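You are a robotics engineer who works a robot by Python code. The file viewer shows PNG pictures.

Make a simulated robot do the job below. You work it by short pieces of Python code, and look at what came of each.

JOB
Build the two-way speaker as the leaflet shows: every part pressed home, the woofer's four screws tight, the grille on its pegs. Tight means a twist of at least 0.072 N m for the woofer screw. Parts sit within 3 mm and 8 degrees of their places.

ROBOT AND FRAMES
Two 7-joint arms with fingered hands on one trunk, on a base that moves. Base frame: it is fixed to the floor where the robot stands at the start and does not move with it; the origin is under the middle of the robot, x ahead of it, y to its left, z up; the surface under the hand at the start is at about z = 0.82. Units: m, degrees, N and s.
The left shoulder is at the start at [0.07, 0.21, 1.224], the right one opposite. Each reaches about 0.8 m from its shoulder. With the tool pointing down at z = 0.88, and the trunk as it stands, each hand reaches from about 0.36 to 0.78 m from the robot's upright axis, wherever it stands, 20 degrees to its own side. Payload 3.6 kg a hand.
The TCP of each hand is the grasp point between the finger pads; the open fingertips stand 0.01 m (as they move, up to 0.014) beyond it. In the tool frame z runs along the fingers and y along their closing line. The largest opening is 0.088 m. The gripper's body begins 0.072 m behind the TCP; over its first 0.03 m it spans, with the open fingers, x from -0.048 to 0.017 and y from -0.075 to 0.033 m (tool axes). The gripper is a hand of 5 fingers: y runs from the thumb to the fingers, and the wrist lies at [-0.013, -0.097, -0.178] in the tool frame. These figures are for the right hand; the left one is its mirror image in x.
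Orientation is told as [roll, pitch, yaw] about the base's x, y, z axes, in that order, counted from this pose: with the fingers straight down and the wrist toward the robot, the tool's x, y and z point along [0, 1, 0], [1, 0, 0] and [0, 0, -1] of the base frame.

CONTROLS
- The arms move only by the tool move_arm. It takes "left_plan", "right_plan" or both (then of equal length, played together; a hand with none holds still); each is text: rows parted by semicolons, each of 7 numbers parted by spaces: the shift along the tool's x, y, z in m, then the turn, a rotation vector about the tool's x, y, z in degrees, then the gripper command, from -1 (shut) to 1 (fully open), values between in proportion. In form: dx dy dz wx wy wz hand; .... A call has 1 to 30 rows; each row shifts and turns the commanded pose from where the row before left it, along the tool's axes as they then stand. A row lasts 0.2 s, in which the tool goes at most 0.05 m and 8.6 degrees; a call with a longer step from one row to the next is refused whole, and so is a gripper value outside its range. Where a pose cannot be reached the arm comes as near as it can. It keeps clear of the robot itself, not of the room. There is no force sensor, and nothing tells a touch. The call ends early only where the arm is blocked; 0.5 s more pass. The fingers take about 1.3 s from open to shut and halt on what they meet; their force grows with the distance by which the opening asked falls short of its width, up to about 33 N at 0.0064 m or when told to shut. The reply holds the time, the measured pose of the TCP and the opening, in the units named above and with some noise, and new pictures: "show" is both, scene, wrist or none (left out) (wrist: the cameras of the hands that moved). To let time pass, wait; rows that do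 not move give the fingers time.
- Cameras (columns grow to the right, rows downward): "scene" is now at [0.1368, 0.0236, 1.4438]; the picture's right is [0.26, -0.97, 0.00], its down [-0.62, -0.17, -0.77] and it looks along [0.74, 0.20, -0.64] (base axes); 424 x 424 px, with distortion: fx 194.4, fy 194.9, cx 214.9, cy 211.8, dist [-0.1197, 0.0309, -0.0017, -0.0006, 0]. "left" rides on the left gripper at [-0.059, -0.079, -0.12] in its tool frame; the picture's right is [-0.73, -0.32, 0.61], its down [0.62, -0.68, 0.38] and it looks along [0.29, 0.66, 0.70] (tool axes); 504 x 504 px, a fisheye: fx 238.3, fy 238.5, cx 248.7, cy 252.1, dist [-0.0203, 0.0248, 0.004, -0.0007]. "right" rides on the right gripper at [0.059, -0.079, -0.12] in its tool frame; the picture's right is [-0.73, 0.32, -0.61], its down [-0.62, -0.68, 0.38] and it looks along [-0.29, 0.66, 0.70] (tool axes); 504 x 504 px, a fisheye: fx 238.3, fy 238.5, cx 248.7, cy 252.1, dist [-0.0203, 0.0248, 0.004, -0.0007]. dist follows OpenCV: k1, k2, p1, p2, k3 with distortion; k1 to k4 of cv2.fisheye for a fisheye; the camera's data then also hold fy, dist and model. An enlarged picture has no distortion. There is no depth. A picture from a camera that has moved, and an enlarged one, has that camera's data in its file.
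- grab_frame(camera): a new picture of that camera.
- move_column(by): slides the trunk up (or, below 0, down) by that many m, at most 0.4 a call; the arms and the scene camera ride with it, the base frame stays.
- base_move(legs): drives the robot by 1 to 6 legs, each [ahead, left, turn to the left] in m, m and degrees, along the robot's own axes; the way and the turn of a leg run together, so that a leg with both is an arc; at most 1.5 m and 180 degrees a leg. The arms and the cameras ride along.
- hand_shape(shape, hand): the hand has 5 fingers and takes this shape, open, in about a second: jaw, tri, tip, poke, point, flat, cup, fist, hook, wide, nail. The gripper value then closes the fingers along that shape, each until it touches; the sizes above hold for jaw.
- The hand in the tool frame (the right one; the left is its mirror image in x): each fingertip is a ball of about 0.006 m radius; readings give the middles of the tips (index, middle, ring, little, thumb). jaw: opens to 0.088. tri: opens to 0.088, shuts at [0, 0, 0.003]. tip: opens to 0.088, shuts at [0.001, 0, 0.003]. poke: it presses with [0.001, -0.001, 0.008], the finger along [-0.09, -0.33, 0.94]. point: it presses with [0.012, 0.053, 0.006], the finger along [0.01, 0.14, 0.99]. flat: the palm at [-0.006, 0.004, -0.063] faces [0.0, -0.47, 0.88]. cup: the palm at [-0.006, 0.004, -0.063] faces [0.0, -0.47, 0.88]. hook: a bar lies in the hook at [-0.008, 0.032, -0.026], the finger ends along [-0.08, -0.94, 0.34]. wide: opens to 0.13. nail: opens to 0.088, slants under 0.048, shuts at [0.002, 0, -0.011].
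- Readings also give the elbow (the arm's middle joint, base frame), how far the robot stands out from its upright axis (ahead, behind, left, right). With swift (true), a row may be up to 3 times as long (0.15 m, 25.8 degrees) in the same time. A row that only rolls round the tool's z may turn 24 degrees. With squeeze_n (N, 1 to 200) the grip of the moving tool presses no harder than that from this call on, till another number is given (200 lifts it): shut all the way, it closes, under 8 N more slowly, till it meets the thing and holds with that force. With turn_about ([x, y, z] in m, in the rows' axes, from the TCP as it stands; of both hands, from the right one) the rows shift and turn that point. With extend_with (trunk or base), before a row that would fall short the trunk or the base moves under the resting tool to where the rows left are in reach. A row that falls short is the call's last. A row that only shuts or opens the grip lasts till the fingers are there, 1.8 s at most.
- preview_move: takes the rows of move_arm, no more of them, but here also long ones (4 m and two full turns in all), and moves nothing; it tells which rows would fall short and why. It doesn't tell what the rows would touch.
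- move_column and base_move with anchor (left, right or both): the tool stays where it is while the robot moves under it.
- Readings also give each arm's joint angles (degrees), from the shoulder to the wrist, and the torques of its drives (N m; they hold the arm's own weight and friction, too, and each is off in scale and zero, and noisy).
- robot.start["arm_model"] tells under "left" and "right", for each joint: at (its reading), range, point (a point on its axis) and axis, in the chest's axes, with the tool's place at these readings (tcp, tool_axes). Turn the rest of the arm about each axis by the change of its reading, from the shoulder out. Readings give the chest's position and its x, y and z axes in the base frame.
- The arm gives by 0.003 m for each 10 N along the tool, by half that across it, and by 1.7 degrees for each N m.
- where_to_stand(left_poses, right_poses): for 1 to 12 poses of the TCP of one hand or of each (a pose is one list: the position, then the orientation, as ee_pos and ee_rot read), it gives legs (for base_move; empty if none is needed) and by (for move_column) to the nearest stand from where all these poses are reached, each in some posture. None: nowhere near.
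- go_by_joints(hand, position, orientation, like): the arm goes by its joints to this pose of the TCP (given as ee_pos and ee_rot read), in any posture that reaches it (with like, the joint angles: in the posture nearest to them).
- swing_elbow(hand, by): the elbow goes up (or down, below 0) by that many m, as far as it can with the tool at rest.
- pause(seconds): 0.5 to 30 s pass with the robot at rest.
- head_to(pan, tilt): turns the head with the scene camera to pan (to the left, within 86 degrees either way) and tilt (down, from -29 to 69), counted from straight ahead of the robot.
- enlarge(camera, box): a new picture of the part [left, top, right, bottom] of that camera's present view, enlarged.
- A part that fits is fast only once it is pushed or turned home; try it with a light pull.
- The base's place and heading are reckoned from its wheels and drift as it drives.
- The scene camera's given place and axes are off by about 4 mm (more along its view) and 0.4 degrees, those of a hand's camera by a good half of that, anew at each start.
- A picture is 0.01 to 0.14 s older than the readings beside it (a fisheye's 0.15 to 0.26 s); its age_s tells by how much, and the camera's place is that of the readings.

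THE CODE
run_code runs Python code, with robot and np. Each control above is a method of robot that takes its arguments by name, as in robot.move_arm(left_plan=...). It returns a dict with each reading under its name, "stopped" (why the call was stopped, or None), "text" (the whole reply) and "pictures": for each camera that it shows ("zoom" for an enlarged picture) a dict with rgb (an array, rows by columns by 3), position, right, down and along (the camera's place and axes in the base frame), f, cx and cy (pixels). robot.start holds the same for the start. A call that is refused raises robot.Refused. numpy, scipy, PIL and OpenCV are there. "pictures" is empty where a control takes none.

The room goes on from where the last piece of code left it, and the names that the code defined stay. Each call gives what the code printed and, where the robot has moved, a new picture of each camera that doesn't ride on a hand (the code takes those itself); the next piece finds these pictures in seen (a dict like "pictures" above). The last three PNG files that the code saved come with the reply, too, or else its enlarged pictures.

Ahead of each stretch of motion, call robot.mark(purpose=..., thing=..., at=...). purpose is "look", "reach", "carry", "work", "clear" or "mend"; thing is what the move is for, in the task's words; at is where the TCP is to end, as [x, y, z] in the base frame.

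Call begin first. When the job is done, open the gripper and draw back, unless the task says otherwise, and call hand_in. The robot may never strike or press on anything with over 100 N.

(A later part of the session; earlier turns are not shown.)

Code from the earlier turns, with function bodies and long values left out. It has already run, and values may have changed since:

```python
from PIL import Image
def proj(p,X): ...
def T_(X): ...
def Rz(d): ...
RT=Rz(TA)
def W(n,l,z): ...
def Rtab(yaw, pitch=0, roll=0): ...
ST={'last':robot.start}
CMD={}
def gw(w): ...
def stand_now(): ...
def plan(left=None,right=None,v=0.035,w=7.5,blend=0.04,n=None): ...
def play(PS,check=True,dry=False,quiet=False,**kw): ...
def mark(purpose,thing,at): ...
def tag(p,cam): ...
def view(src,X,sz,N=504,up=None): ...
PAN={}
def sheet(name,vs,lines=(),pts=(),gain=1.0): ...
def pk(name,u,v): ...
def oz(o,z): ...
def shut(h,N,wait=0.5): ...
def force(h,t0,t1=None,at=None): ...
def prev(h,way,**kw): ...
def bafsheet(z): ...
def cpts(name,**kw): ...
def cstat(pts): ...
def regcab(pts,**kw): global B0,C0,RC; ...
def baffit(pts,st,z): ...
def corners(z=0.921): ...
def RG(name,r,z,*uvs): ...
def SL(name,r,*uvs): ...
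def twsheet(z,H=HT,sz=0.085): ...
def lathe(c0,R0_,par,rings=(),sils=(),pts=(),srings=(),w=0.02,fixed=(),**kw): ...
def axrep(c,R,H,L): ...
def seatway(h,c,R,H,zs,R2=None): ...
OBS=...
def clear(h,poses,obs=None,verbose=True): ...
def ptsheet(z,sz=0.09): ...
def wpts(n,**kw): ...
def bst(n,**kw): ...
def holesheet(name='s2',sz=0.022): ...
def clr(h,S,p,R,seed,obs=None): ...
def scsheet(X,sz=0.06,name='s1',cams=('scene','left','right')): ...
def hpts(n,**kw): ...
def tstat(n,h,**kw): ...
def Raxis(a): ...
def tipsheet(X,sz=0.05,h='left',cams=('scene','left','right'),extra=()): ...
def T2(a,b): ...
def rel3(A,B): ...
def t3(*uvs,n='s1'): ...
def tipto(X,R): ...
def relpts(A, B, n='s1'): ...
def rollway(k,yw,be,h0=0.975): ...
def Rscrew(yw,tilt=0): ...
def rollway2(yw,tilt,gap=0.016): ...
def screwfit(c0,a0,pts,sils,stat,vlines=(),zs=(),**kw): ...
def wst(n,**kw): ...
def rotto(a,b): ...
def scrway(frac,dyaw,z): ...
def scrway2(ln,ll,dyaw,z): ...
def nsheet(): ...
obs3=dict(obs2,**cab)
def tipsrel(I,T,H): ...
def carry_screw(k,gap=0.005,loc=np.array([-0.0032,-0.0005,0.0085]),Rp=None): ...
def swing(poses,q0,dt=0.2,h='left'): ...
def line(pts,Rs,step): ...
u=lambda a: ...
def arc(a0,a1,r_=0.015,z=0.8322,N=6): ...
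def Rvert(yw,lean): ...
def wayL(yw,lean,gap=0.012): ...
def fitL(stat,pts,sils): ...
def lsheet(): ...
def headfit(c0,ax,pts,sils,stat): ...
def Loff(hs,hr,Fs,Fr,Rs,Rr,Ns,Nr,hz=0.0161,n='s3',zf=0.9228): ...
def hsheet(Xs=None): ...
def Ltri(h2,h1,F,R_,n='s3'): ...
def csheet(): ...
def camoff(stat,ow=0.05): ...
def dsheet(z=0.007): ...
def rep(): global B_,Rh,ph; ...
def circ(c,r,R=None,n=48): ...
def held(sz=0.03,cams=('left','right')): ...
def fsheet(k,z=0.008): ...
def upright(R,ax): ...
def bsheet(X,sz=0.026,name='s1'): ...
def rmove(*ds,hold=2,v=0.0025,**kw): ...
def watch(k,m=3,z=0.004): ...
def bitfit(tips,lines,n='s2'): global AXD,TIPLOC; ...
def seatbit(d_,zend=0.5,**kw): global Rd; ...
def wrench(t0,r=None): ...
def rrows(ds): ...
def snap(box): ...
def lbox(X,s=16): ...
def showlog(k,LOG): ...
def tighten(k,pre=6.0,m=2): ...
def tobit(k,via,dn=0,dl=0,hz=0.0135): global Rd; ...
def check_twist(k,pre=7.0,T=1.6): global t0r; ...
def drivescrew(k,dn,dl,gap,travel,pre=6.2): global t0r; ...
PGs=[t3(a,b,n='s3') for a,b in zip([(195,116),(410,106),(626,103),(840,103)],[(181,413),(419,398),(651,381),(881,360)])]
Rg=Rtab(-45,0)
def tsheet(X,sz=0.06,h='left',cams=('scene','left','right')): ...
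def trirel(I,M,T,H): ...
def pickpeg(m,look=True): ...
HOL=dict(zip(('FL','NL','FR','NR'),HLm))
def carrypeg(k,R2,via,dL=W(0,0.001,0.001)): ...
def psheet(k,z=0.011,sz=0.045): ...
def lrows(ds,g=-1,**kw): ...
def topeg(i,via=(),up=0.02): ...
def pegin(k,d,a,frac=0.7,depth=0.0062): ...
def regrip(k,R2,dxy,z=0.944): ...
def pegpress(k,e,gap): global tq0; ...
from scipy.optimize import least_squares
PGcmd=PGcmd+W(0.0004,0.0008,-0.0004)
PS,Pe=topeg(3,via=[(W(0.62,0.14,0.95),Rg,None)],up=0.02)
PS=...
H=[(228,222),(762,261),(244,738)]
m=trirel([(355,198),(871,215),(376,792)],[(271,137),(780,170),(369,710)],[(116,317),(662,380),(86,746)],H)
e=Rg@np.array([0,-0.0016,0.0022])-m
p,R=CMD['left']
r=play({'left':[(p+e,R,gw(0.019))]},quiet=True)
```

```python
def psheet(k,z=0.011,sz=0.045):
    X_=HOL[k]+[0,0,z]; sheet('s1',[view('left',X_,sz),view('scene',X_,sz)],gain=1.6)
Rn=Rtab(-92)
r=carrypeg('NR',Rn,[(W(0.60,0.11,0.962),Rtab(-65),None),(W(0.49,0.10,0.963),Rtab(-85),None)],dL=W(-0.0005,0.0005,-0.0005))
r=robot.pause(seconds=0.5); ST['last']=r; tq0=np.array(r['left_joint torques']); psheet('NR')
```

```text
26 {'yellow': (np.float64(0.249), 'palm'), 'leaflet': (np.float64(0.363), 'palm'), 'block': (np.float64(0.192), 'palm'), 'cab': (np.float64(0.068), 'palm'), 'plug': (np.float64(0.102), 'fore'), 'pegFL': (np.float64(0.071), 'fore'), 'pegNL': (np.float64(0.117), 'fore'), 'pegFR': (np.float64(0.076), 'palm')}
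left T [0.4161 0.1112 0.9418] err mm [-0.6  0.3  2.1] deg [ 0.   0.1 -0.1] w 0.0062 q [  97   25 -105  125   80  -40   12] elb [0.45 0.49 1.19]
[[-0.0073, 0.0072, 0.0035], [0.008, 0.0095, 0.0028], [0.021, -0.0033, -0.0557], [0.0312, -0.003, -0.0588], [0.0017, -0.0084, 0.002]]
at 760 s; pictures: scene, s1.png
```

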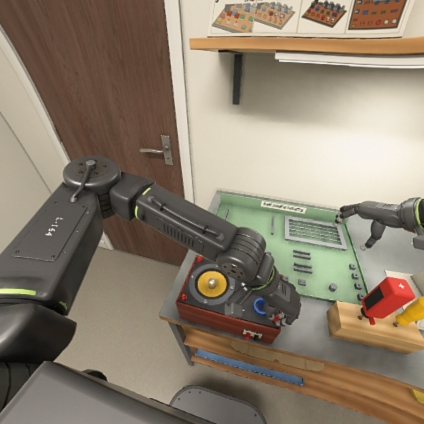

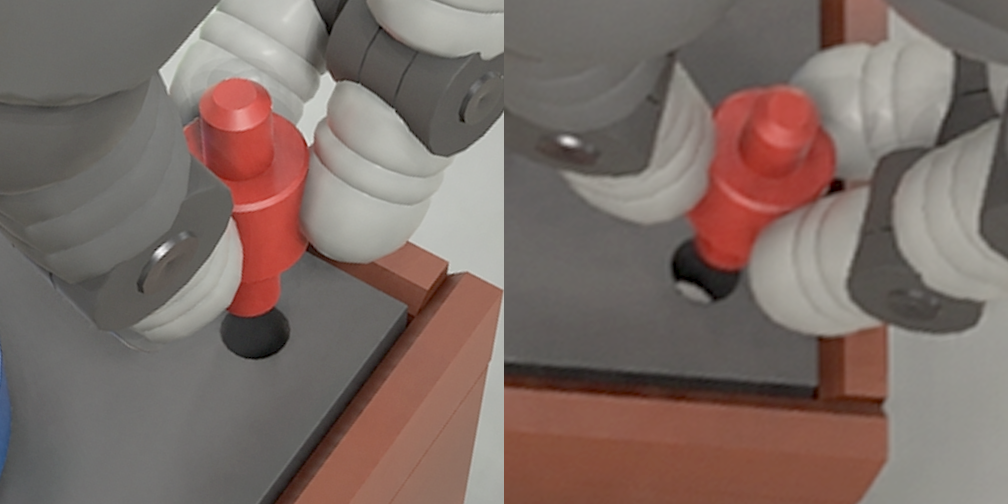

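```python
ring=relpts([(251,292),(725,241)],[(255,331),(705,271)])
top=relpts([(235,94),(789,107)],[(255,331),(705,271)])
sh=relpts([(241,155),(772,149)],[(255,331),(705,271)])
a=top-ring; print(np.linalg.norm(a),np.degrees((a@RT)[:2]/a[2]))
```

```text
rel (n,l,z) mm [ 1.19 -0.99  4.38] res 0.1 ref [0.4163 0.1103 0.9174]
rel (n,l,z) mm [ 3.26 -1.55 30.36] res 0.2 ref [0.4163 0.1103 0.9174]
rel (n,l,z) mm [ 2.62 -1.6  22.75] res 0.1 ref [0.4163 0.1103 0.9174]
0.026071580120820965 [ 4.5668 -1.2538]
at 760 s; pictures: none, as the robot has not moved
```

```python
d=ring-a/np.linalg.norm(a)*0.0012
r=pegin('NR',d,a,frac=0.8,depth=0.0075); r=robot.pause(seconds=0.5); ST['last']=r; psheet('NR')
```

```text
left T [0.4154 0.1125 0.9319] err mm [0.9 0.4 2.9] deg [0.1 0.1 0. ] w 0.0067 q [  97   25 -107  128   71  -39   18] elb [0.45 0.5  1.19]
(array([ 0. , -1.4, -6.1]), array([-0.3 ,  0.3 ,  0.06, -0.05,  0.01,  0.01,  0.  ])) [[-0.0076, 0.0062, 0.0036], [0.0069, 0.0091, 0.0022], [0.021, -0.0033, -0.0557], [0.0312, -0.003, -0.0588], [0.002, -0.0078, 0.0024]]
at 762 s; pictures: scene, s1.png
```

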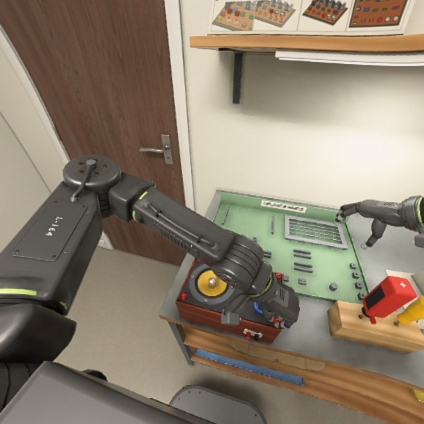

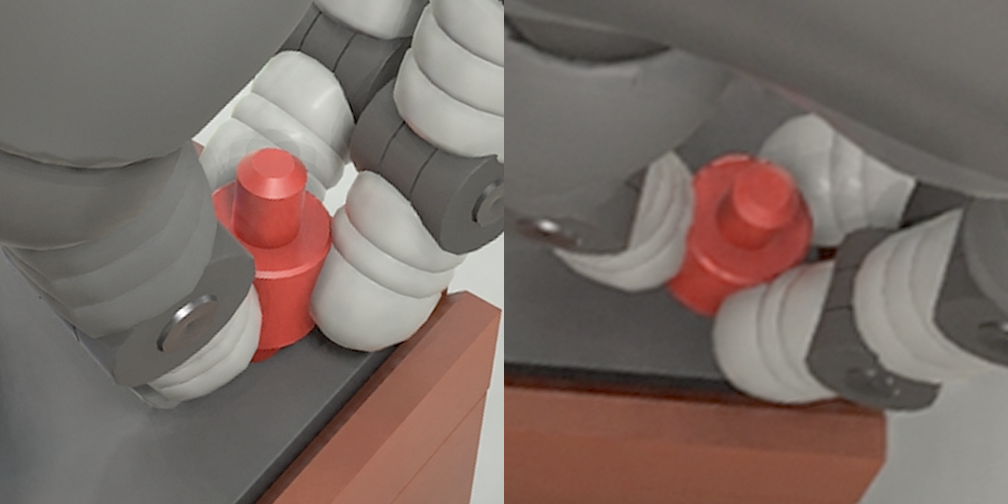

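```python
regrip('NR',Rn,W(-0.0007,0.0,0),z=0.9425)
```

```text
left T [0.4156 0.1147 0.9432] err mm [0.3 1.3 0.7] deg [-0.2 -0.1  0.1] w 0.0124 q [  99   25 -106  126   81  -39   12] elb [0.45 0.49 1.2 ]
[[-0.0066, 0.0133, 0.0034], [0.007, 0.0132, 0.0035], [0.021, -0.0062, -0.0449], [0.0305, -0.007, -0.0521], [0.0006, -0.0142, 0.0019]]
at 766 s; pictures: scene, s1.png
```

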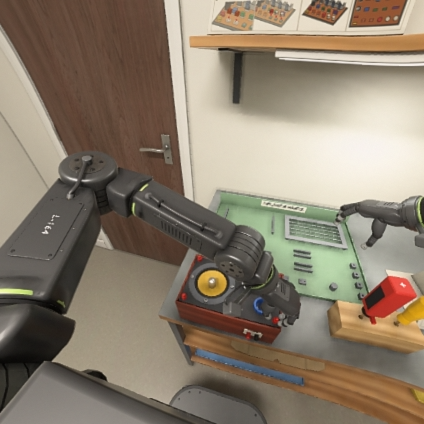

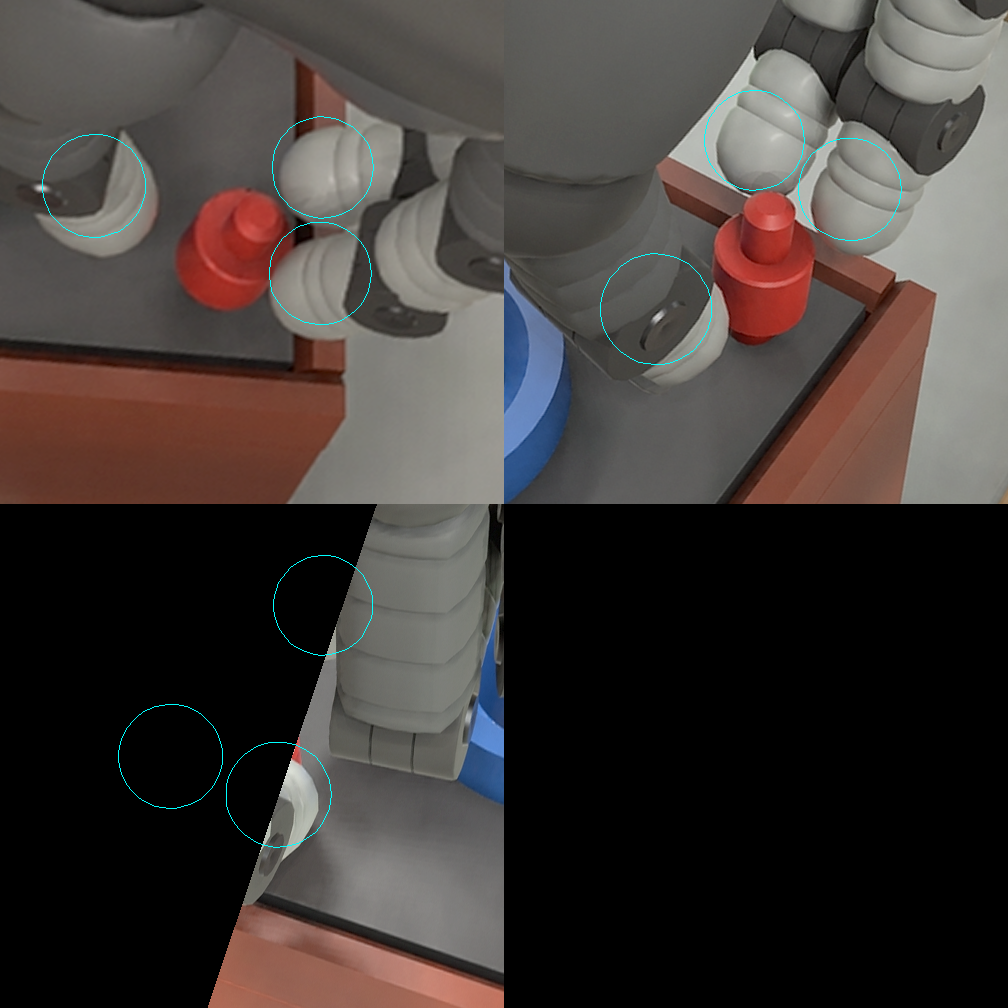

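```python
H=[(243,238),(765,251)]
m=trirel([(319,286),(861,205)],[(326,173),(765,147)],[(107,203),(676,327)],H)
e=Rn@np.array([0,-0.003,-0.006])-m; print(e@RT*1000)
relpts([(261,210),(770,206)],[(221,266),(757,295)])
```

```text
rel (n,l,z) mm [-8.21 -7.83  6.38] res 0.1 ref [0.4161 0.1088 0.9312]
rel (n,l,z) mm [ 5.84 -8.54  7.38] res 0.2 ref [0.4161 0.1088 0.9312]
rel (n,l,z) mm [ 0.98 17.22  4.19] res 0.3 ref [0.4161 0.1088 0.9312]
mid rel shoulder: bench [-0.1   4.51  5.53] tool [-0.26 -4.51 -5.53]
[ 0.2077 -1.5164  0.4653]
rel (n,l,z) mm [-0.18 -1.47 16.68] res 0.6 ref [0.4162 0.1098 0.9228]
at 766 s; pictures: none, as the robot has not moved
```

```python
def pegpress(k,e,gap):
    global tq0
    r=lrows([(e[0],e[1],e[2],gw(0.014))])
    shut('left',8); tq0=np.array(ST['last']['left_joint torques'])
    D=gap+10.5
    r=lrows([(0,0,-z_) for z_ in list(np.linspace(0,D,7)[1:])+[D]]); r=robot.pause(seconds=0.5); ST['last']=r
    print(force('left',tq0),T_(np.array(r['left_ee_pos'])),T_(CMD['left'][0]),r['left_fingertips'])
    psheet(k,z=0.012,sz=0.05)
pegpress('NR',(0.2,-0.4,0.3),5.2)
```

```text
width 0.0013 [[-0.007, 0.0025, 0.0046], [0.008, 0.0102, 0.0033], [0.0004, -0.0043, 0.0008]]
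(array([  1.2,  -2.5, -17.1]), array([ 0.17,  0.18, -0.14,  0.16, -0.02,  0.03, -0.03])) [0.4151 0.1133 0.9345] [0.4155 0.113  0.9271] [[-0.0069, -0.0011, 0.0016], [0.007, 0.0097, 0.0028], [0.0211, -0.0036, -0.0558], [0.0314, -0.0054, -0.0588], [0.0014, -0.0046, 0.0011]]
at 770 s; pictures: scene, s1.png
```

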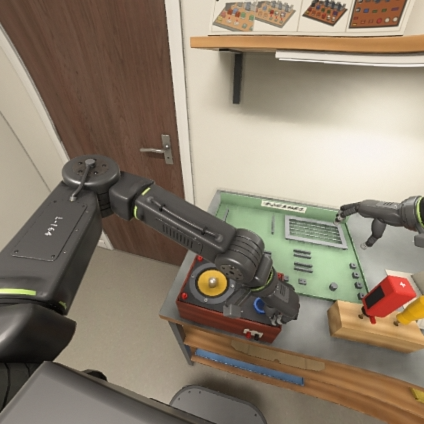

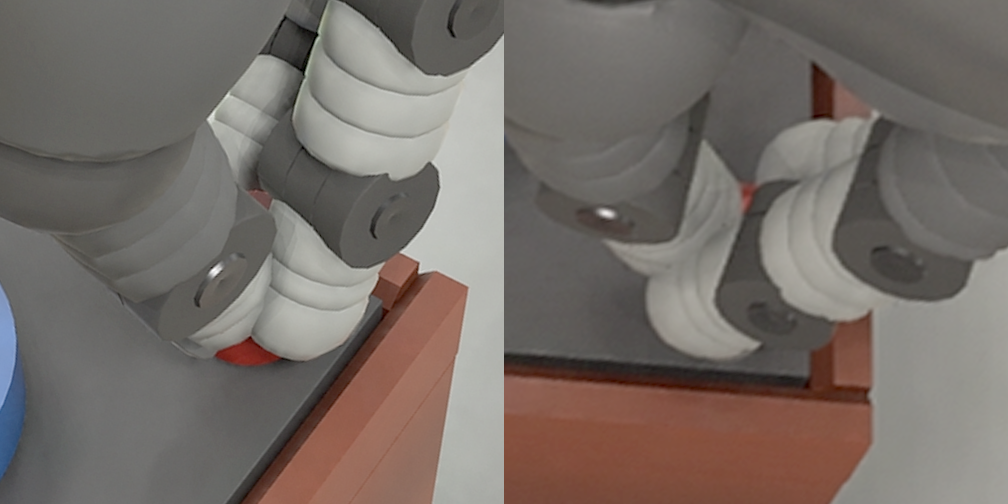

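```python
z_=0.9186
ne=[T_(oz(pk('s1',*u_),z_)) for u_ in ((381,309),(229,499))]
pts_=[T_(oz(pk('s1',*u_),z_)) for u_ in ((216,356),(230,363),(250,366),(268,364),(282,358))]
P_=np.array(pts_)[:,:2]
s=least_squares(lambda c:np.linalg.norm(P_-c,axis=1)-0.0059,P_.mean(0)+[0.003,-0.004]); print(ne,s.x,s.fun*1000,'to near edge',s.x[0]-np.mean([f_[0] for f_ in ne]),'to right edge',s.x[1]-ne[0][1])
```

```text
[array([0.4058, 0.1014, 0.9186]), array([0.4064, 0.1293, 0.9186])] [0.4165 0.1101] [-0.0321  0.0249  0.005   0.0269 -0.034 ] to near edge 0.010412079297521581 to right edge 0.008743849746147794
at 770 s; pictures: none, as the robot has not moved
```

```python
r=lrows([(0,0,-1.2),(0,0,-2.2),(0,0,-2.2)]); r=robot.pause(seconds=0.5); ST['last']=r
print(force('left',tq0),T_(np.array(r['left_ee_pos'])),T_(CMD['left'][0]),r['left_fingertips'])
psheet('NR',z=0.012,sz=0.05)
G0=W(0.84,-0.045,0.835)
sheet('s2',[view('scene',G0,0.30),view('right',G0,0.32)],gain=1.2)
```

```text
(array([  0.6,  -3.2, -22.7]), array([ 0.16, -0.2 ,  0.  ,  0.32, -0.08, -0.01, -0.03])) [0.4142 0.1138 0.9345] [0.4155 0.113  0.9249] [[-0.0069, -0.0011, 0.0016], [0.007, 0.0097, 0.0028], [0.0211, -0.0036, -0.0558], [0.0314, -0.0054, -0.0588], [0.0014, -0.0046, 0.0011]]
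at 772 s; pictures: scene, s1.png, s2.png
```

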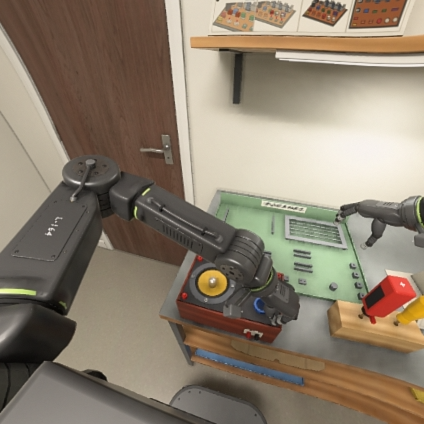

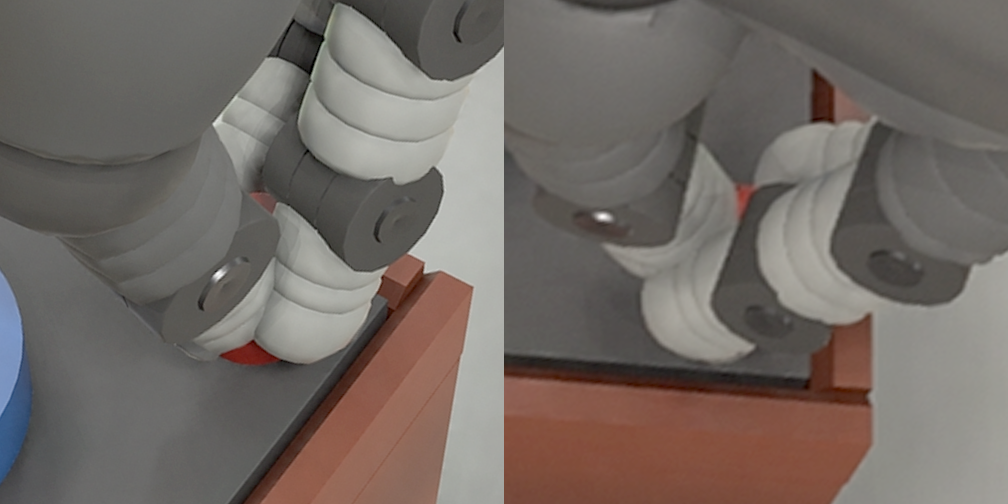

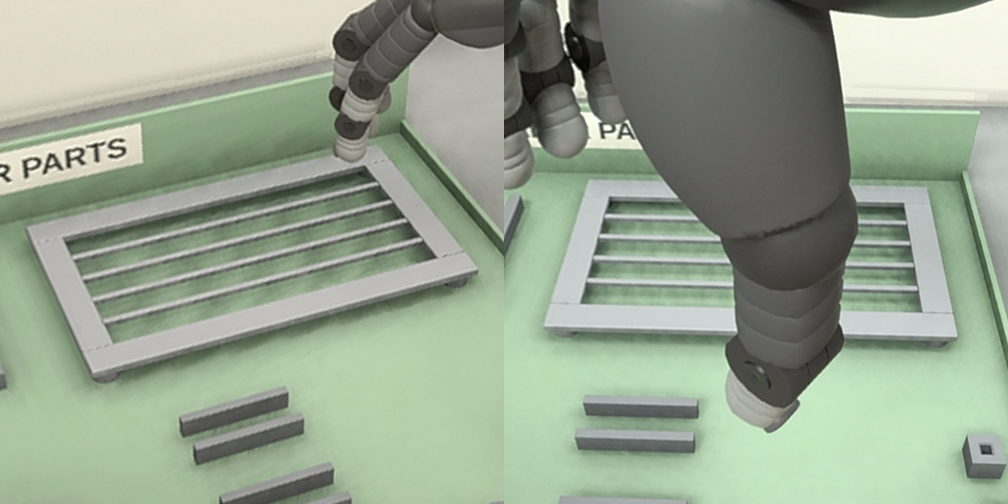

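```python
cs={'NL':W(0.772,0.072,0.835),'NR':W(0.772,-0.162,0.835),'FL':W(0.908,0.072,0.835),'FR':W(0.908,-0.162,0.835)}
sheet('s1',[view('scene',cs['NL'],0.08),view('right',cs['NL'],0.08),view('scene',cs['NR'],0.08),view('right',cs['NR'],0.08)],gain=1.2)
sheet('s2',[view('scene',cs['FL'],0.08),view('right',cs['FL'],0.08),view('scene',cs['FR'],0.08),view('right',cs['FR'],0.08)],gain=1.2)
sheet('s3',[view('scene',W(0.84,0.05,0.835),0.14),view('right',W(0.84,0.05,0.835),0.14),view('scene',W(0.84,-0.14,0.835),0.14),view('right',W(0.84,-0.14,0.835),0.14)],gain=1.2)
```

```text
at 772 s; pictures: s1.png, s2.png, s3.png
```

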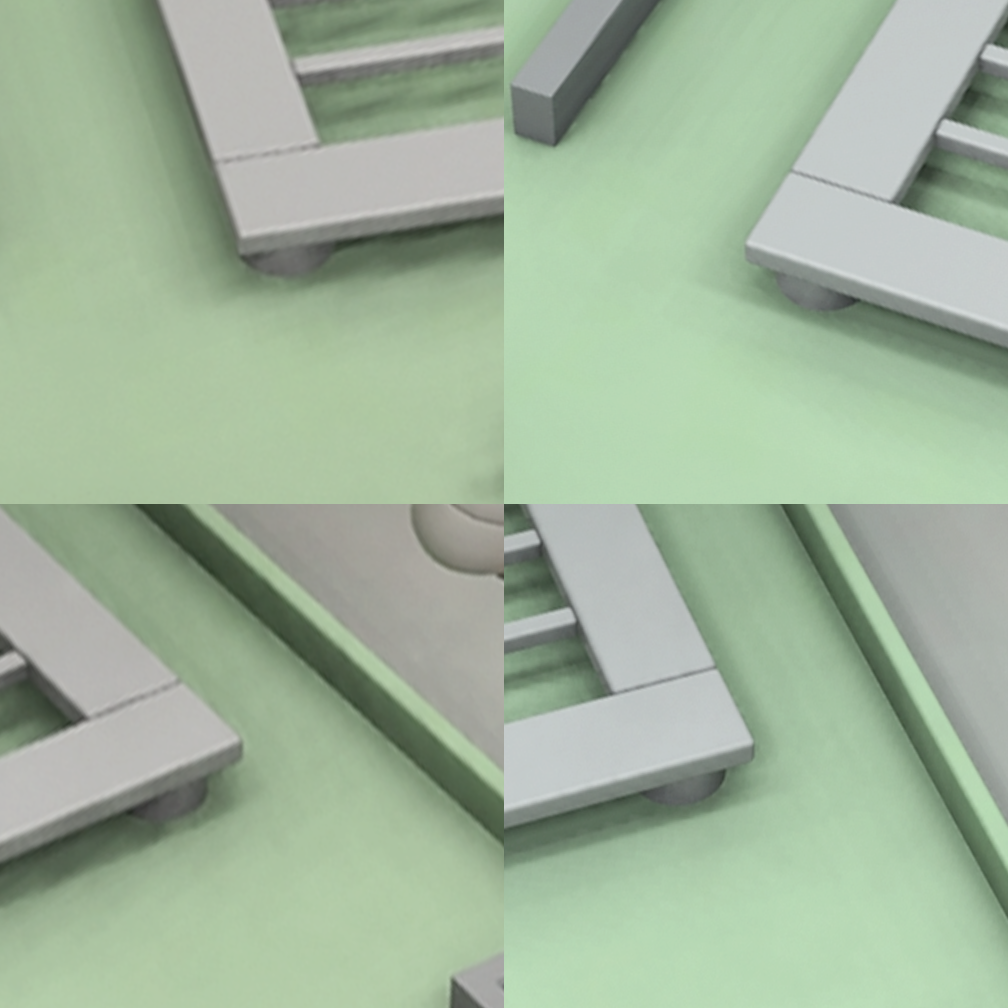

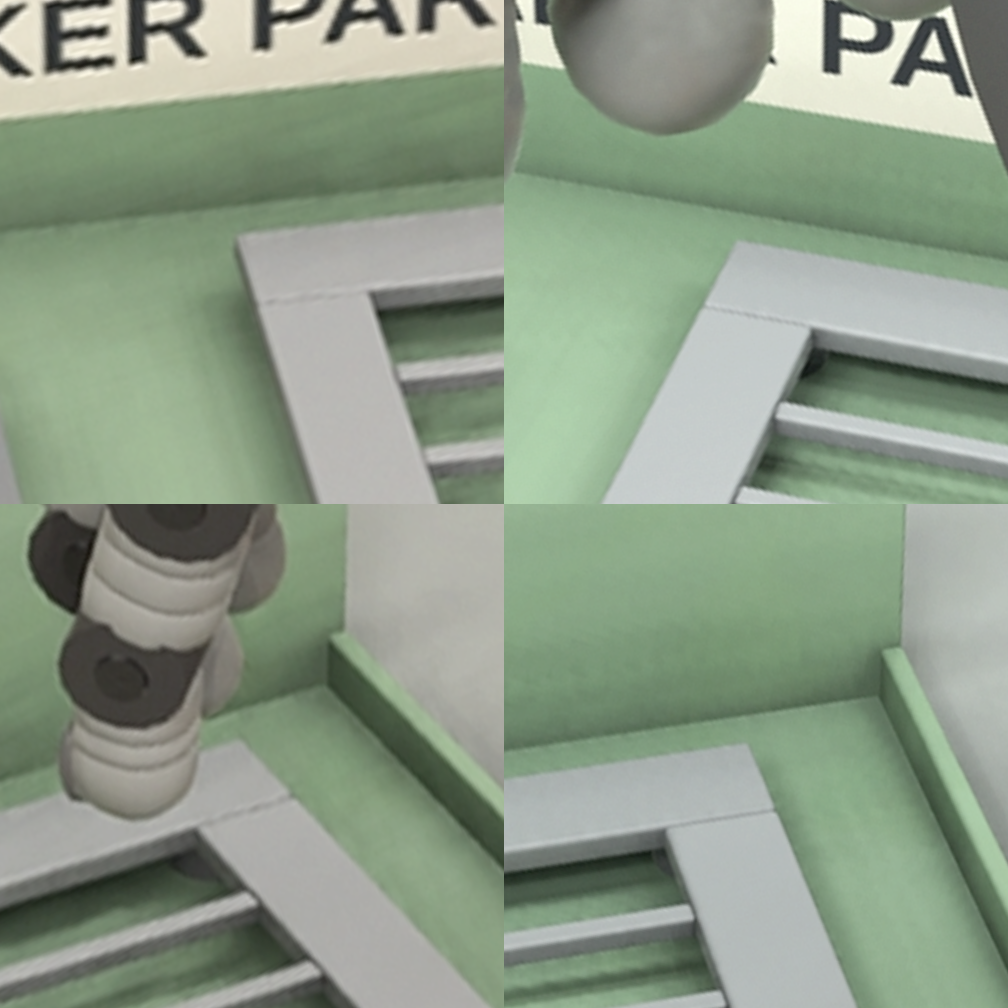

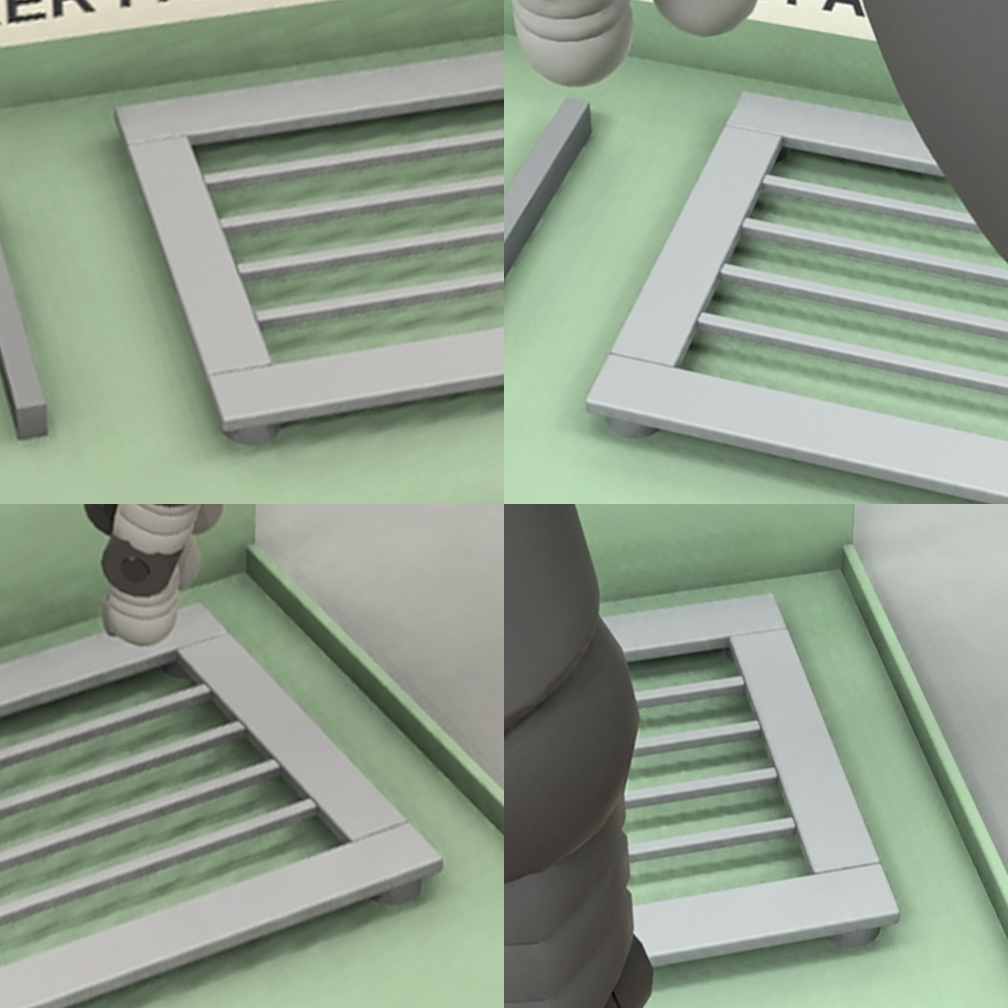

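```python
GC={}
GC['NL']=t3((240,238),(747,243)); GC['NR']=t3((241,741),(753,743))
GC['FL']=t3((238,237),(739,242),n='s2'); GC['FR']=t3((243,740),(746,744),n='s2')
print('inner'); t3((319,144),(891,201)); t3((87,717),(613,692)); t3((369,293),(812,327),n='s2'); t3((199,827),(667,830),n='s2')
print('with z fixed')
for zz in (0.8365,):
  for nm,u_,s_ in (('NL',(747,243),'s1'),('NR',(753,743),'s1'),('FL',(739,242),'s2'),('FR',(746,744),'s2')): print(nm,T_(oz(pk(s_,*u_),zz)))
print('bars'); 
for a_,b_ in (((257,316),(703,317)),((239,268),(725,268)),((221,221),(747,222)),((204,177),(767,177))): t3(a_,b_,n='s3')
for a_,b_ in (((311,803),(790,821)),((275,763),(773,772)),((241,725),(757,724)),((207,688),(742,679))): t3(a_,b_,n='s3')
vR_=PAN['s1'][0][1]; print(T_(vR_['position']))
# thickness
c_=GC['NL']; 
for dz in (0,0.003,0.004,0.005): print(dz,proj(vR_,(c_-[0,0,dz])[None])[0]+[504,0])
for dz in (0.010,0.011,0.012,0.013,0.014): print(dz,proj(vR_,(c_+W(0.010,-0.010,-dz))[None])[0]+[504,0])
print('tray wall',t3((328,684),(880,697),n='s2'))
```

```text
[0.7683 0.0717 0.838 ] [0.3 0.3]
[ 0.7683 -0.1613  0.8402] [0.3 0.3]
[0.9016 0.0725 0.8389] [0.1 0.1]
[ 0.8984 -0.1589  0.8432] [0.1 0.1]
inner
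[0.7859 0.0546 0.8387] [0.1 0.1]
[ 0.786  -0.1439  0.8405] [0.1 0.1]
[0.8835 0.0552 0.8395] [0.2 0.2]
[ 0.8821 -0.1427  0.842 ] [0.1 0.1]
with z fixed
NL [0.7699 0.0724 0.8365]
NR [ 0.7718 -0.1624  0.8365]
FL [0.9048 0.0735 0.8365]
FR [ 0.907  -0.161   0.8365]
bars
[0.8059 0.0537 0.8378] [0. 0.]
[0.8256 0.054  0.8381] [0. 0.]
[0.8462 0.0542 0.8378] [0.3 0.3]
[0.8662 0.0545 0.8379] [0.1 0.1]
[ 0.8043 -0.142   0.8412] [0.4 0.4]
[ 0.8237 -0.1419  0.8414] [0.2 0.2]
[ 0.8433 -0.142   0.8415] [0.3 0.3]
[ 0.8637 -0.1422  0.8409] [0.3 0.3]
[ 0.4858 -0.059   1.1654]
0 [754.3261 249.7788]
0.003 [754.3317 262.8861]
0.004 [754.3335 267.2273]
0.005 [754.3354 271.5547]
0.01 [836.9786 270.6477]
0.011 [836.8511 274.8977]
0.012 [836.7239 279.1344]
0.013 [836.5971 283.3579]
0.014 [836.4707 287.5681]
[ 0.9225 -0.1873  0.8302] [0. 0.]
tray wall [0.9393 0.0611 0.8302]
at 772 s; pictures: none, as the robot has not moved
```

```python
print(stand_now(), ST['last']['right_joint angles'], ST['last']['text'][-900:])
```

```text
(np.float64(0.091447831259893), np.float64(0.17639425772360656), 0.40000000000000036, 1.16) [114.7, 70.1, -107.8, 114.5, 101.4, -44.5, -2.2] 0.0011]]
left_joint angles: [97.2, 24.7, -106.5, 125.6, 79.3, -38.3, 12.5]
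left_joint torques: [5.57, -0.89, -2.06, -0.66, -0.12, -1.6, -0.17]
left_elbow: [0.3056, 0.5964, 1.1872]
right_ee_pos: [0.5867, 0.1264, 1.0601]
right_ee_rot: [0.1, -10.1, 60.3]
right_width: 0.0643
right_shape: jaw
right_fingertips: [[0.0072, 0.0383, 0.0039], [-0.0087, 0.0393, 0.0029], [-0.023, 0.0391, 0.0007], [-0.0354, 0.0402, -0.0117], [-0.0001, -0.0389, 0.002]]
right_joint angles: [114.7, 70.1, -107.8, 114.5, 101.4, -44.5, -2.2]
right_joint torques: [9.65, -3.28, 6.06, -1.21, 0.05, 0.57, -0.01]
right_elbow: [0.3581, -0.2245, 1.2074]
trunk travel left (down, up): [-0.697, 0.243]
robot x, y, heading: [0.042, 0.1942, 15.6]
stands out: [0.566, 0.267, 0.377, 0.56]
chest position: [0.0423, 0.1965, 1.16]
chest axes: [[0.9635, 0.2676, -0.0006], [-0.2676, 0.9635, 0.0002], [0.0007, 0.0, 1.0]]
head pan, tilt: [15.1, 39.7]
at 772 s; pictures: none, as the robot has not moved
```

```python
GP=W(0.838,-0.0445,0.837); GQ=W(0.475,0.2185,0.942)
qR=ST['last']['right_joint angles']; qL=ST['last']['left_joint angles']
ob=dict(OBS); ob['cab']=obs3['cab']; print(OBS.keys())
print('pick')
for S in [(0.0914,0.1764,0.4,1.16),(0.0914,0.1764,0.4,1.10),(0.12,0.1764,0.4,1.16),(0.12,0.1764,0.4,1.12),(0.14,0.1764,0.4,1.16),(0.14,0.21,0.4,1.16)]:
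    for pt in (0,10,20):
        print(S,pt,clr('right',S,GP,Rtab(0.3,pt),qR,ob))
print('place')
for S in [(0.0914,0.1764,0.4,1.16),(0.0,0.1764,0.4,1.16),(-0.05,0.1764,0.4,1.16),(-0.05,0.25,0.4,1.16),(0.0,0.30,0.4,1.16),(-0.08,0.22,0.4,1.16),(0.0,0.22,15,1.16),(-0.1,0.1764,0.4,1.16)]:
    for pt in (0,10,20):
        print(S,pt,clr('right',S,GQ,Rtab(-0.4,pt),qR,ob))
```

```text
dict_keys(['red', 'yellow', 'leaflet', 'block', 'cab'])
pick
(0.0914, 0.1764, 0.4, 1.16) 0 (array([ 75.,  12., -87.,  18.,  79., -40.,  11.]), 0.0, (-0.014, 'fore/red'), array([ 0.46, -0.07,  1.08]))
(0.0914, 0.1764, 0.4, 1.16) 10 (array([ 73.,  24., -90.,  44.,  55., -33.,  39.]), 0.0, (-0.043, 'fore/red'), array([ 0.44, -0.13,  1.08]))
(0.0914, 0.1764, 0.4, 1.16) 20 (array([ 68.,  29., -86.,  54.,  29., -29.,  60.]), 0.0, (-0.052, 'fore/red'), array([ 0.42, -0.16,  1.06]))
(0.0914, 0.1764, 0.4, 1.1) 0 (array([ 82.,  20., -90.,  35.,  75., -47.,  21.]), 0.0, (-0.047, 'fore/red'), array([ 0.46, -0.11,  1.06]))
(0.0914, 0.1764, 0.4, 1.1) 10 (array([ 79.,  28., -91.,  52.,  57., -39.,  40.]), 0.0, (-0.052, 'fore/red'), array([ 0.44, -0.15,  1.05]))
(0.0914, 0.1764, 0.4, 1.1) 20 (array([ 75.,  33., -88.,  62.,  35., -35.,  58.]), 0.0, (-0.043, 'fore/red'), array([ 0.42, -0.18,  1.03]))
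(0.12, 0.1764, 0.4, 1.16) 0 (array([ 76.,  26., -92.,  47.,  66., -42.,  33.]), 0.0, (-0.019, 'fore/red'), array([ 0.47, -0.14,  1.09]))
(0.12, 0.1764, 0.4, 1.16) 10 (array([ 73.,  32., -90.,  59.,  46., -37.,  51.]), 0.0, (-0.038, 'fore/red'), array([ 0.45, -0.17,  1.08]))
(0.12, 0.1764, 0.4, 1.16) 20 (array([ 66.,  35., -85.,  66.,  22., -34.,  67.]), 0.0, (-0.036, 'fore/red'), array([ 0.44, -0.18,  1.06]))
(0.12, 0.1764, 0.4, 1.12) 0 (array([ 80.,  28., -93.,  52.,  67., -47.,  34.]), 0.0, (-0.035, 'fore/red'), array([ 0.47, -0.15,  1.07]))
(0.12, 0.1764, 0.4, 1.12) 10 (array([ 77.,  34., -91.,  64.,  49., -41.,  50.]), 0.0, (-0.037, 'fore/red'), array([ 0.45, -0.18,  1.06]))
(0.12, 0.1764, 0.4, 1.12) 20 (array([ 71.,  38., -87.,  71.,  28., -38.,  65.]), 0.0, (-0.039, 'fore/yellow'), array([ 0.44, -0.2 ,  1.04]))
(0.14, 0.1764, 0.4, 1.16) 0 (array([ 76.,  31., -93.,  57.,  61., -44.,  40.]), 0.0, (-0.014, 'fore/red'), array([ 0.48, -0.16,  1.09]))
(0.14, 0.1764, 0.4, 1.16) 10 (array([ 72.,  36., -91.,  67.,  42., -39.,  56.]), 0.0, (-0.025, 'fore/red'), array([ 0.46, -0.19,  1.08]))
(0.14, 0.1764, 0.4, 1.16) 20 (array([ 65.,  39., -85.,  73.,  19., -37.,  70.]), 0.0, (-0.029, 'fore/yellow'), array([ 0.45, -0.2 ,  1.06]))
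(0.14, 0.21, 0.4, 1.16) 0 (array([ 76.,  34., -92.,  56.,  65., -42.,  35.]), 0.0, (-0.017, 'fore/red'), array([ 0.47, -0.14,  1.09]))
(0.14, 0.21, 0.4, 1.16) 10 (array([ 72.,  39., -91.,  66.,  45., -36.,  52.]), 0.0, (-0.036, 'fore/red'), array([ 0.45, -0.17,  1.08]))
(0.14, 0.21, 0.4, 1.16) 20 (array([ 65.,  42., -85.,  72.,  22., -33.,  68.]), 0.0, (-0.038, 'fore/red'), array([ 0.44, -0.18,  1.06]))
place
(0.0914, 0.1764, 0.4, 1.16) 0 (array([ 120.,    2., -121.,  125.,   66.,  -70.,  130.]), 0.0, (0.07, 'palm/cab'), array([ 0.43, -0.02,  1.3 ]))
(0.0914, 0.1764, 0.4, 1.16) 10 (array([ 123.,   -5., -124.,  129.,   58.,  -76.,  142.]), 0.0002, (0.067, 'palm/cab'), array([0.42, 0.02, 1.31]))
(0.0914, 0.1764, 0.4, 1.16) 20 (array([ 128.,  -16., -129.,  131.,   55.,  -79.,  156.]), 0.0003, (0.061, 'palm/cab'), array([0.4 , 0.07, 1.32]))
(0.0, 0.1764, 0.4, 1.16) 0 (array([ 110.,    9., -118.,  109.,   63.,  -69.,  110.]), 0.0, (0.07, 'palm/cab'), array([ 0.36, -0.05,  1.25]))
(0.0, 0.1764, 0.4, 1.16) 10 (array([ 112.,    6., -122.,  114.,   52.,  -73.,  122.]), 0.0, (0.067, 'palm/cab'), array([ 0.36, -0.04,  1.26]))
(0.0, 0.1764, 0.4, 1.16) 20 (array([ 114.,    0., -127.,  117.,   43.,  -79.,  134.]), 0.0002, (0.061, 'palm/cab'), array([ 0.36, -0.01,  1.27]))
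(-0.05, 0.1764, 0.4, 1.16) 0 (array([ 105.,   10., -114.,   98.,   62.,  -68.,   99.]), 0.0, (0.07, 'palm/cab'), array([ 0.32, -0.06,  1.23]))
(-0.05, 0.1764, 0.4, 1.16) 10 (array([ 105.,    9., -117.,  104.,   49.,  -72.,  110.]), 0.0, (0.067, 'palm/cab'), array([ 0.32, -0.06,  1.23]))
(-0.05, 0.1764, 0.4, 1.16) 20 (array([ 105.,    7., -121.,  108.,   38.,  -78.,  120.]), 0.0001, (0.061, 'palm/cab'), array([ 0.32, -0.04,  1.23]))
(-0.05, 0.25, 0.4, 1.16) 0 (array([ 104.,   24., -114.,  108.,   57.,  -68.,   96.]), 0.0, (0.07, 'palm/cab'), array([ 0.3 , -0.06,  1.22]))
(-0.05, 0.25, 0.4, 1.16) 10 (array([ 102.,   24., -115.,  114.,   43.,  -73.,  105.]), 0.0, (0.067, 'palm/cab'), array([ 0.31, -0.06,  1.21]))
(-0.05, 0.25, 0.4, 1.16) 20 (array([ 101.,   23., -118.,  118.,   30.,  -79.,  114.]), 0.0, (0.061, 'palm/cab'), array([ 0.31, -0.06,  1.2 ]))
(0.0, 0.3, 0.4, 1.16) 0 (array([ 106.,   35., -116.,  124.,   53.,  -71.,  100.]), 0.0, (0.07, 'palm/cab'), array([ 0.33, -0.06,  1.22]))
(0.0, 0.3, 0.4, 1.16) 10 (array([ 105.,   35., -119.,  129.,   39.,  -77.,  109.]), 0.0, (0.067, 'palm/cab'), array([ 0.33, -0.06,  1.22]))
(0.0, 0.3, 0.4, 1.16) 20 (array([ 112.,   27., -132.,  133.,   27.,  -79.,  126.]), 0.0003, (0.061, 'palm/cab'), array([ 0.34, -0.03,  1.25]))
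(-0.08, 0.22, 0.4, 1.16) 0 (array([ 101.,   18., -112.,   97.,   60.,  -67.,   91.]), 0.0, (0.07, 'palm/cab'), array([ 0.29, -0.06,  1.21]))
(-0.08, 0.22, 0.4, 1.16) 10 (array([ 100.,   19., -113.,  104.,   45.,  -71.,  101.]), 0.0, (0.067, 'palm/cab'), array([ 0.29, -0.06,  1.2 ]))
(-0.08, 0.22, 0.4, 1.16) 20 (array([  97.,   19., -114.,  108.,   31.,  -77.,  109.]), 0.0, (0.061, 'palm/cab'), array([ 0.29, -0.06,  1.19]))
(0.0, 0.22, 15, 1.16) 0 (array([ 114.,   35., -124.,  128.,   56.,  -75.,  116.]), 0.0, (0.07, 'palm/cab'), array([ 0.4 , -0.05,  1.25]))
(0.0, 0.22, 15, 1.16) 10 (array([ 117.,   29., -131.,  133.,   46.,  -79.,  129.]), 0.0002, (0.067, 'palm/cab'), array([ 0.4 , -0.03,  1.27]))
(0.0, 0.22, 15, 1.16) 20 (array([ 125.,   13., -145.,  135.,   40.,  -79.,  150.]), 0.0003, (0.061, 'palm/cab'), array([0.39, 0.05, 1.31]))
(-0.1, 0.1764, 0.4, 1.16) 0 (array([  99.,    9., -110.,   86.,   62.,  -67.,   88.]), 0.0, (0.07, 'palm/cab'), array([ 0.27, -0.05,  1.2 ]))
(-0.1, 0.1764, 0.4, 1.16) 10 (array([  98.,   10., -111.,   93.,   48.,  -70.,   99.]), 0.0, (0.067, 'palm/cab'), array([ 0.27, -0.06,  1.19]))
(-0.1, 0.1764, 0.4, 1.16) 20 (array([  95.,   11., -111.,   98.,   33.,  -76.,  106.]), 0.0, (0.061, 'palm/cab'), array([ 0.27, -0.06,  1.18]))
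at 772 s; pictures: none, as the robot has not moved
```

```python
print(OBS)
pv=robot.preview_move(right_plan='0 0 0.01 0 0 0 0.5'); print(pv.keys(),pv['text'])
for z in (1.16,1.20,1.24):
  for n0,l0,hd in [(0.14,0.1764,0.4),(0.14,0.26,0.4),(0.14,0.30,0.4),(0.14,0.34,0.4),(0.12,0.30,0.4),(0.13,0.28,10),(0.13,0.24,15)]:
    S=(n0,l0,hd,z); print(S,clr('right',S,GP,Rtab(0.3,0),qR,ob))
```

```text
{'red': ((0.461, -0.137, 0.88), (0.509, -0.089, 1.047)), 'yellow': ((0.47, -0.21, 0.88), (0.51, -0.17, 1.012)), 'leaflet': ((0.54, -0.6, 0.82), (0.73, -0.285, 1.09)), 'block': ((0.445, -0.25, 0.82), (0.525, -0.058, 0.886)), 'cab': ((0.398, 0.092, 0.82), (0.551, 0.346, 0.93))}
dict_keys(['stopped', 'text', 'every row is in reach', 'right fingertips at the last pose, as now bent (base frame)', 'pictures']) every row is in reach
right fingertips at the last pose, as now bent (base frame): [[0.602, 0.167, 1.055], [0.615, 0.159, 1.056], [0.627, 0.152, 1.059], [0.638, 0.144, 1.071], [0.569, 0.097, 1.043]]
(0.14, 0.1764, 0.4, 1.16) (array([ 76.,  31., -93.,  57.,  61., -44.,  40.]), 0.0, (-0.014, 'fore/red'), array([ 0.48, -0.16,  1.09]))
(0.14, 0.26, 0.4, 1.16) (array([ 75.,  37., -91.,  52.,  71., -40.,  25.]), 0.0, (-0.017, 'fore/red'), array([ 0.46, -0.11,  1.09]))
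(0.14, 0.3, 0.4, 1.16) (array([ 74.,  38., -89.,  47.,  78., -39.,  15.]), 0.0, (-0.015, 'fore/red'), array([ 0.46, -0.08,  1.09]))
(0.14, 0.34, 0.4, 1.16) (array([ 73.,  38., -87.,  39.,  86., -39.,   2.]), 0.0, (0.005, 'fore/red'), array([ 0.46, -0.04,  1.09]))
(0.12, 0.3, 0.4, 1.16) (array([ 74.,  31., -86.,  33.,  84., -39.,   3.]), 0.0, (0.001, 'fore/red'), array([ 0.46, -0.04,  1.09]))
(0.13, 0.28, 10, 1.16) (array([ 73.,  54., -91.,  60.,  73., -38.,  26.]), 0.0, (-0.01, 'fore/red'), array([ 0.47, -0.11,  1.1 ]))
(0.13, 0.24, 15, 1.16) (array([ 73.,  60., -92.,  69.,  65., -39.,  38.]), 0.0, (-0.003, 'fore/red'), array([ 0.48, -0.15,  1.11]))
(0.14, 0.1764, 0.4, 1.2) (array([ 71.,  28., -92.,  51.,  60., -40.,  39.]), 0.0, (-0.001, 'fore/red'), array([ 0.48, -0.15,  1.11]))
(0.14, 0.26, 0.4, 1.2) (array([ 71.,  33., -90.,  45.,  72., -36.,  22.]), 0.0, (-0.004, 'fore/red'), array([ 0.47, -0.09,  1.11]))
(0.14, 0.3, 0.4, 1.2) (array([ 70.,  34., -88.,  39.,  81., -35.,   9.]), 0.0, (0.004, 'fore/red'), array([ 0.46, -0.06,  1.11]))
(0.14, 0.34, 0.4, 1.2) (array([ 69.,  32., -83.,  28.,  90., -36.,  -7.]), 0.0, (0.029, 'fore/red'), array([ 0.47, -0.01,  1.11]))
(0.12, 0.3, 0.4, 1.2) (array([ 70.,  20., -80.,  11.,  92., -36., -15.]), 0.0004, (0.045, 'fore/red'), array([0.47, 0.01, 1.11]))
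(0.13, 0.28, 10, 1.2) (array([ 69.,  50., -91.,  54.,  74., -33.,  24.]), 0.0, (0.004, 'fore/red'), array([ 0.47, -0.1 ,  1.12]))
(0.13, 0.24, 15, 1.2) (array([ 68.,  57., -92.,  64.,  64., -35.,  38.]), 0.0, (0.014, 'fore/red'), array([ 0.48, -0.13,  1.13]))
(0.14, 0.1764, 0.4, 1.24) (array([ 67.,  23., -91.,  42.,  61., -35.,  35.]), 0.0, (0.011, 'fore/red'), array([ 0.48, -0.13,  1.13]))
(0.14, 0.26, 0.4, 1.24) (array([ 67.,  28., -89.,  35.,  77., -31.,  14.]), 0.0, (0.014, 'fore/red'), array([ 0.47, -0.07,  1.13]))
(0.14, 0.3, 0.4, 1.24) (array([ 66.,  27., -84.,  25.,  88., -31.,  -4.]), 0.0, (0.032, 'fore/red'), array([ 0.47, -0.02,  1.12]))
(0.14, 0.34, 0.4, 1.24) (array([ 65.,  26., -79.,  17.,  96., -32., -18.]), 0.0099, (0.055, 'fore/red'), array([0.47, 0.02, 1.12]))
(0.12, 0.3, 0.4, 1.24) (array([ 66.,  24., -89.,  21.,  95., -30.,  -7.]), 0.0262, (0.032, 'fore/red'), array([ 0.46, -0.01,  1.12]))
(0.13, 0.28, 10, 1.24) (array([ 65.,  46., -90.,  46.,  78., -29.,  19.]), 0.0, (0.02, 'fore/red'), array([ 0.48, -0.08,  1.14]))
(0.13, 0.24, 15, 1.24) (array([ 64.,  53., -92.,  58.,  65., -30.,  37.]), 0.0, (0.028, 'fore/red'), array([ 0.49, -0.12,  1.15]))
at 772 s; pictures: scene
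```

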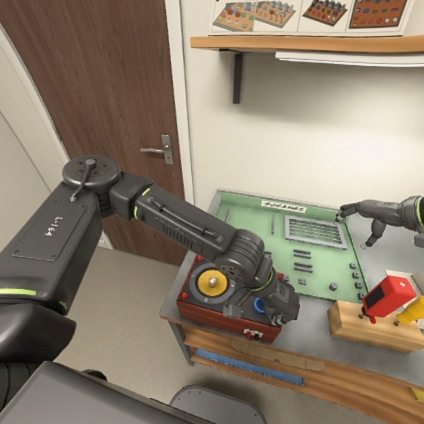

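```python
z_=robot.enlarge(camera='scene',box=[120,280,340,424])
print(T_(z_['pictures']['zoom']['position']))
pz=tag(z_['pictures']['zoom'],'scene'); print(pz['rgb'].shape)
Image.fromarray(pz['rgb']).resize((pz['rgb'].shape[1]*2,pz['rgb'].shape[0]*2)).save('s1.png')
print([k for k in robot.start.keys()]); print(robot.start['stands out'])
```

```text
[0.2256 0.2007 1.38  ]
(424, 424, 3)
['stopped', 'text', 'time_s', 'left_ee_pos', 'left_ee_rot', 'left_width', 'left_shape', 'left_fingertips', 'left_joint angles', 'left_joint torques', 'left_elbow', 'right_ee_pos', 'right_ee_rot', 'right_width', 'right_shape', 'right_fingertips', 'right_joint angles', 'right_joint torques', 'right_elbow', 'trunk travel left (down, up)', 'robot x, y, heading', 'stands out', 'chest position', 'chest axes', 'head pan, tilt', 'pictures', 'arm_model']
[0.623, 0.267, 0.583, 0.452]
at 772 s; pictures: s1.png
```

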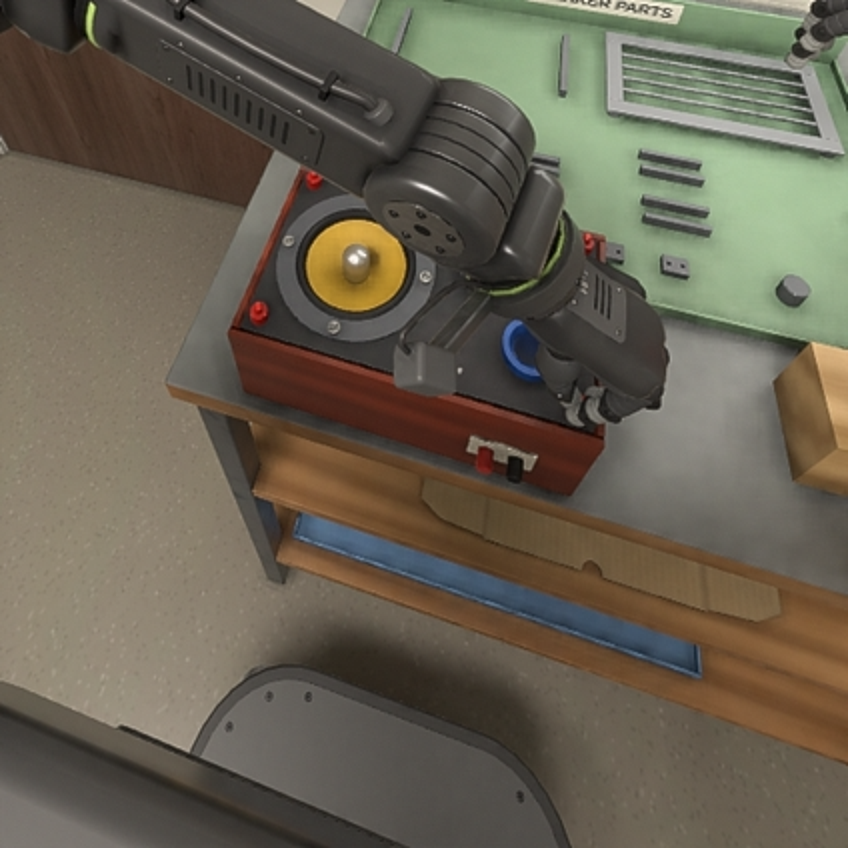

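```python
PAN['s9']=([pz],424,1)
S=stand_now()
def bp_(u,v,z): return T_(oz(pk('s9',u/2,v/2),z))
print('leg foot',bp_(277,583,0.0),bp_(287,580,0.0),bp_(268,580,0.0),'bench edge',bp_(167,385,0.82),bp_(848,592,0.82))
for zb in (0.2,0.3,0.4):
    P_=np.array([bp_(u,v,zb) for u,v in ((190,750),(215,705),(255,672),(300,664),(400,700),(490,738),(545,785),(570,845))])
    print(zb,(P_[:,:2]-S[:2]).round(3).tolist())
for zs in (0.1,0.15,0.2): print(zs,bp_(280,562,zs),bp_(848,765,zs))
```

```text
Traceback (most recent call last):
  File "code574", line 4, in <module>
    print('leg foot',bp_(277,583,0.0),bp_(287,580,0.0),bp_(268,580,0.0),'bench edge',bp_(167,385,0.82),bp_(848,592,0.82))
                                                                                                       ~~~^^^^^^^^^^^^^^
  File "code574", line 3, in bp_
    def bp_(u,v,z): return T_(oz(pk('s9',u/2,v/2),z))
                                 ~~^^^^^^^^^^^^^^
  File "code36", line 52, in pk
    vs,N,nc=PAN[name]; i=int(v//N)*nc+int(u//N); return vs[i],np.array([u%N,v%N],float)
                                                        ~~^^^
IndexError: list index out of range
at 772 s; pictures: none, as the robot has not moved
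```

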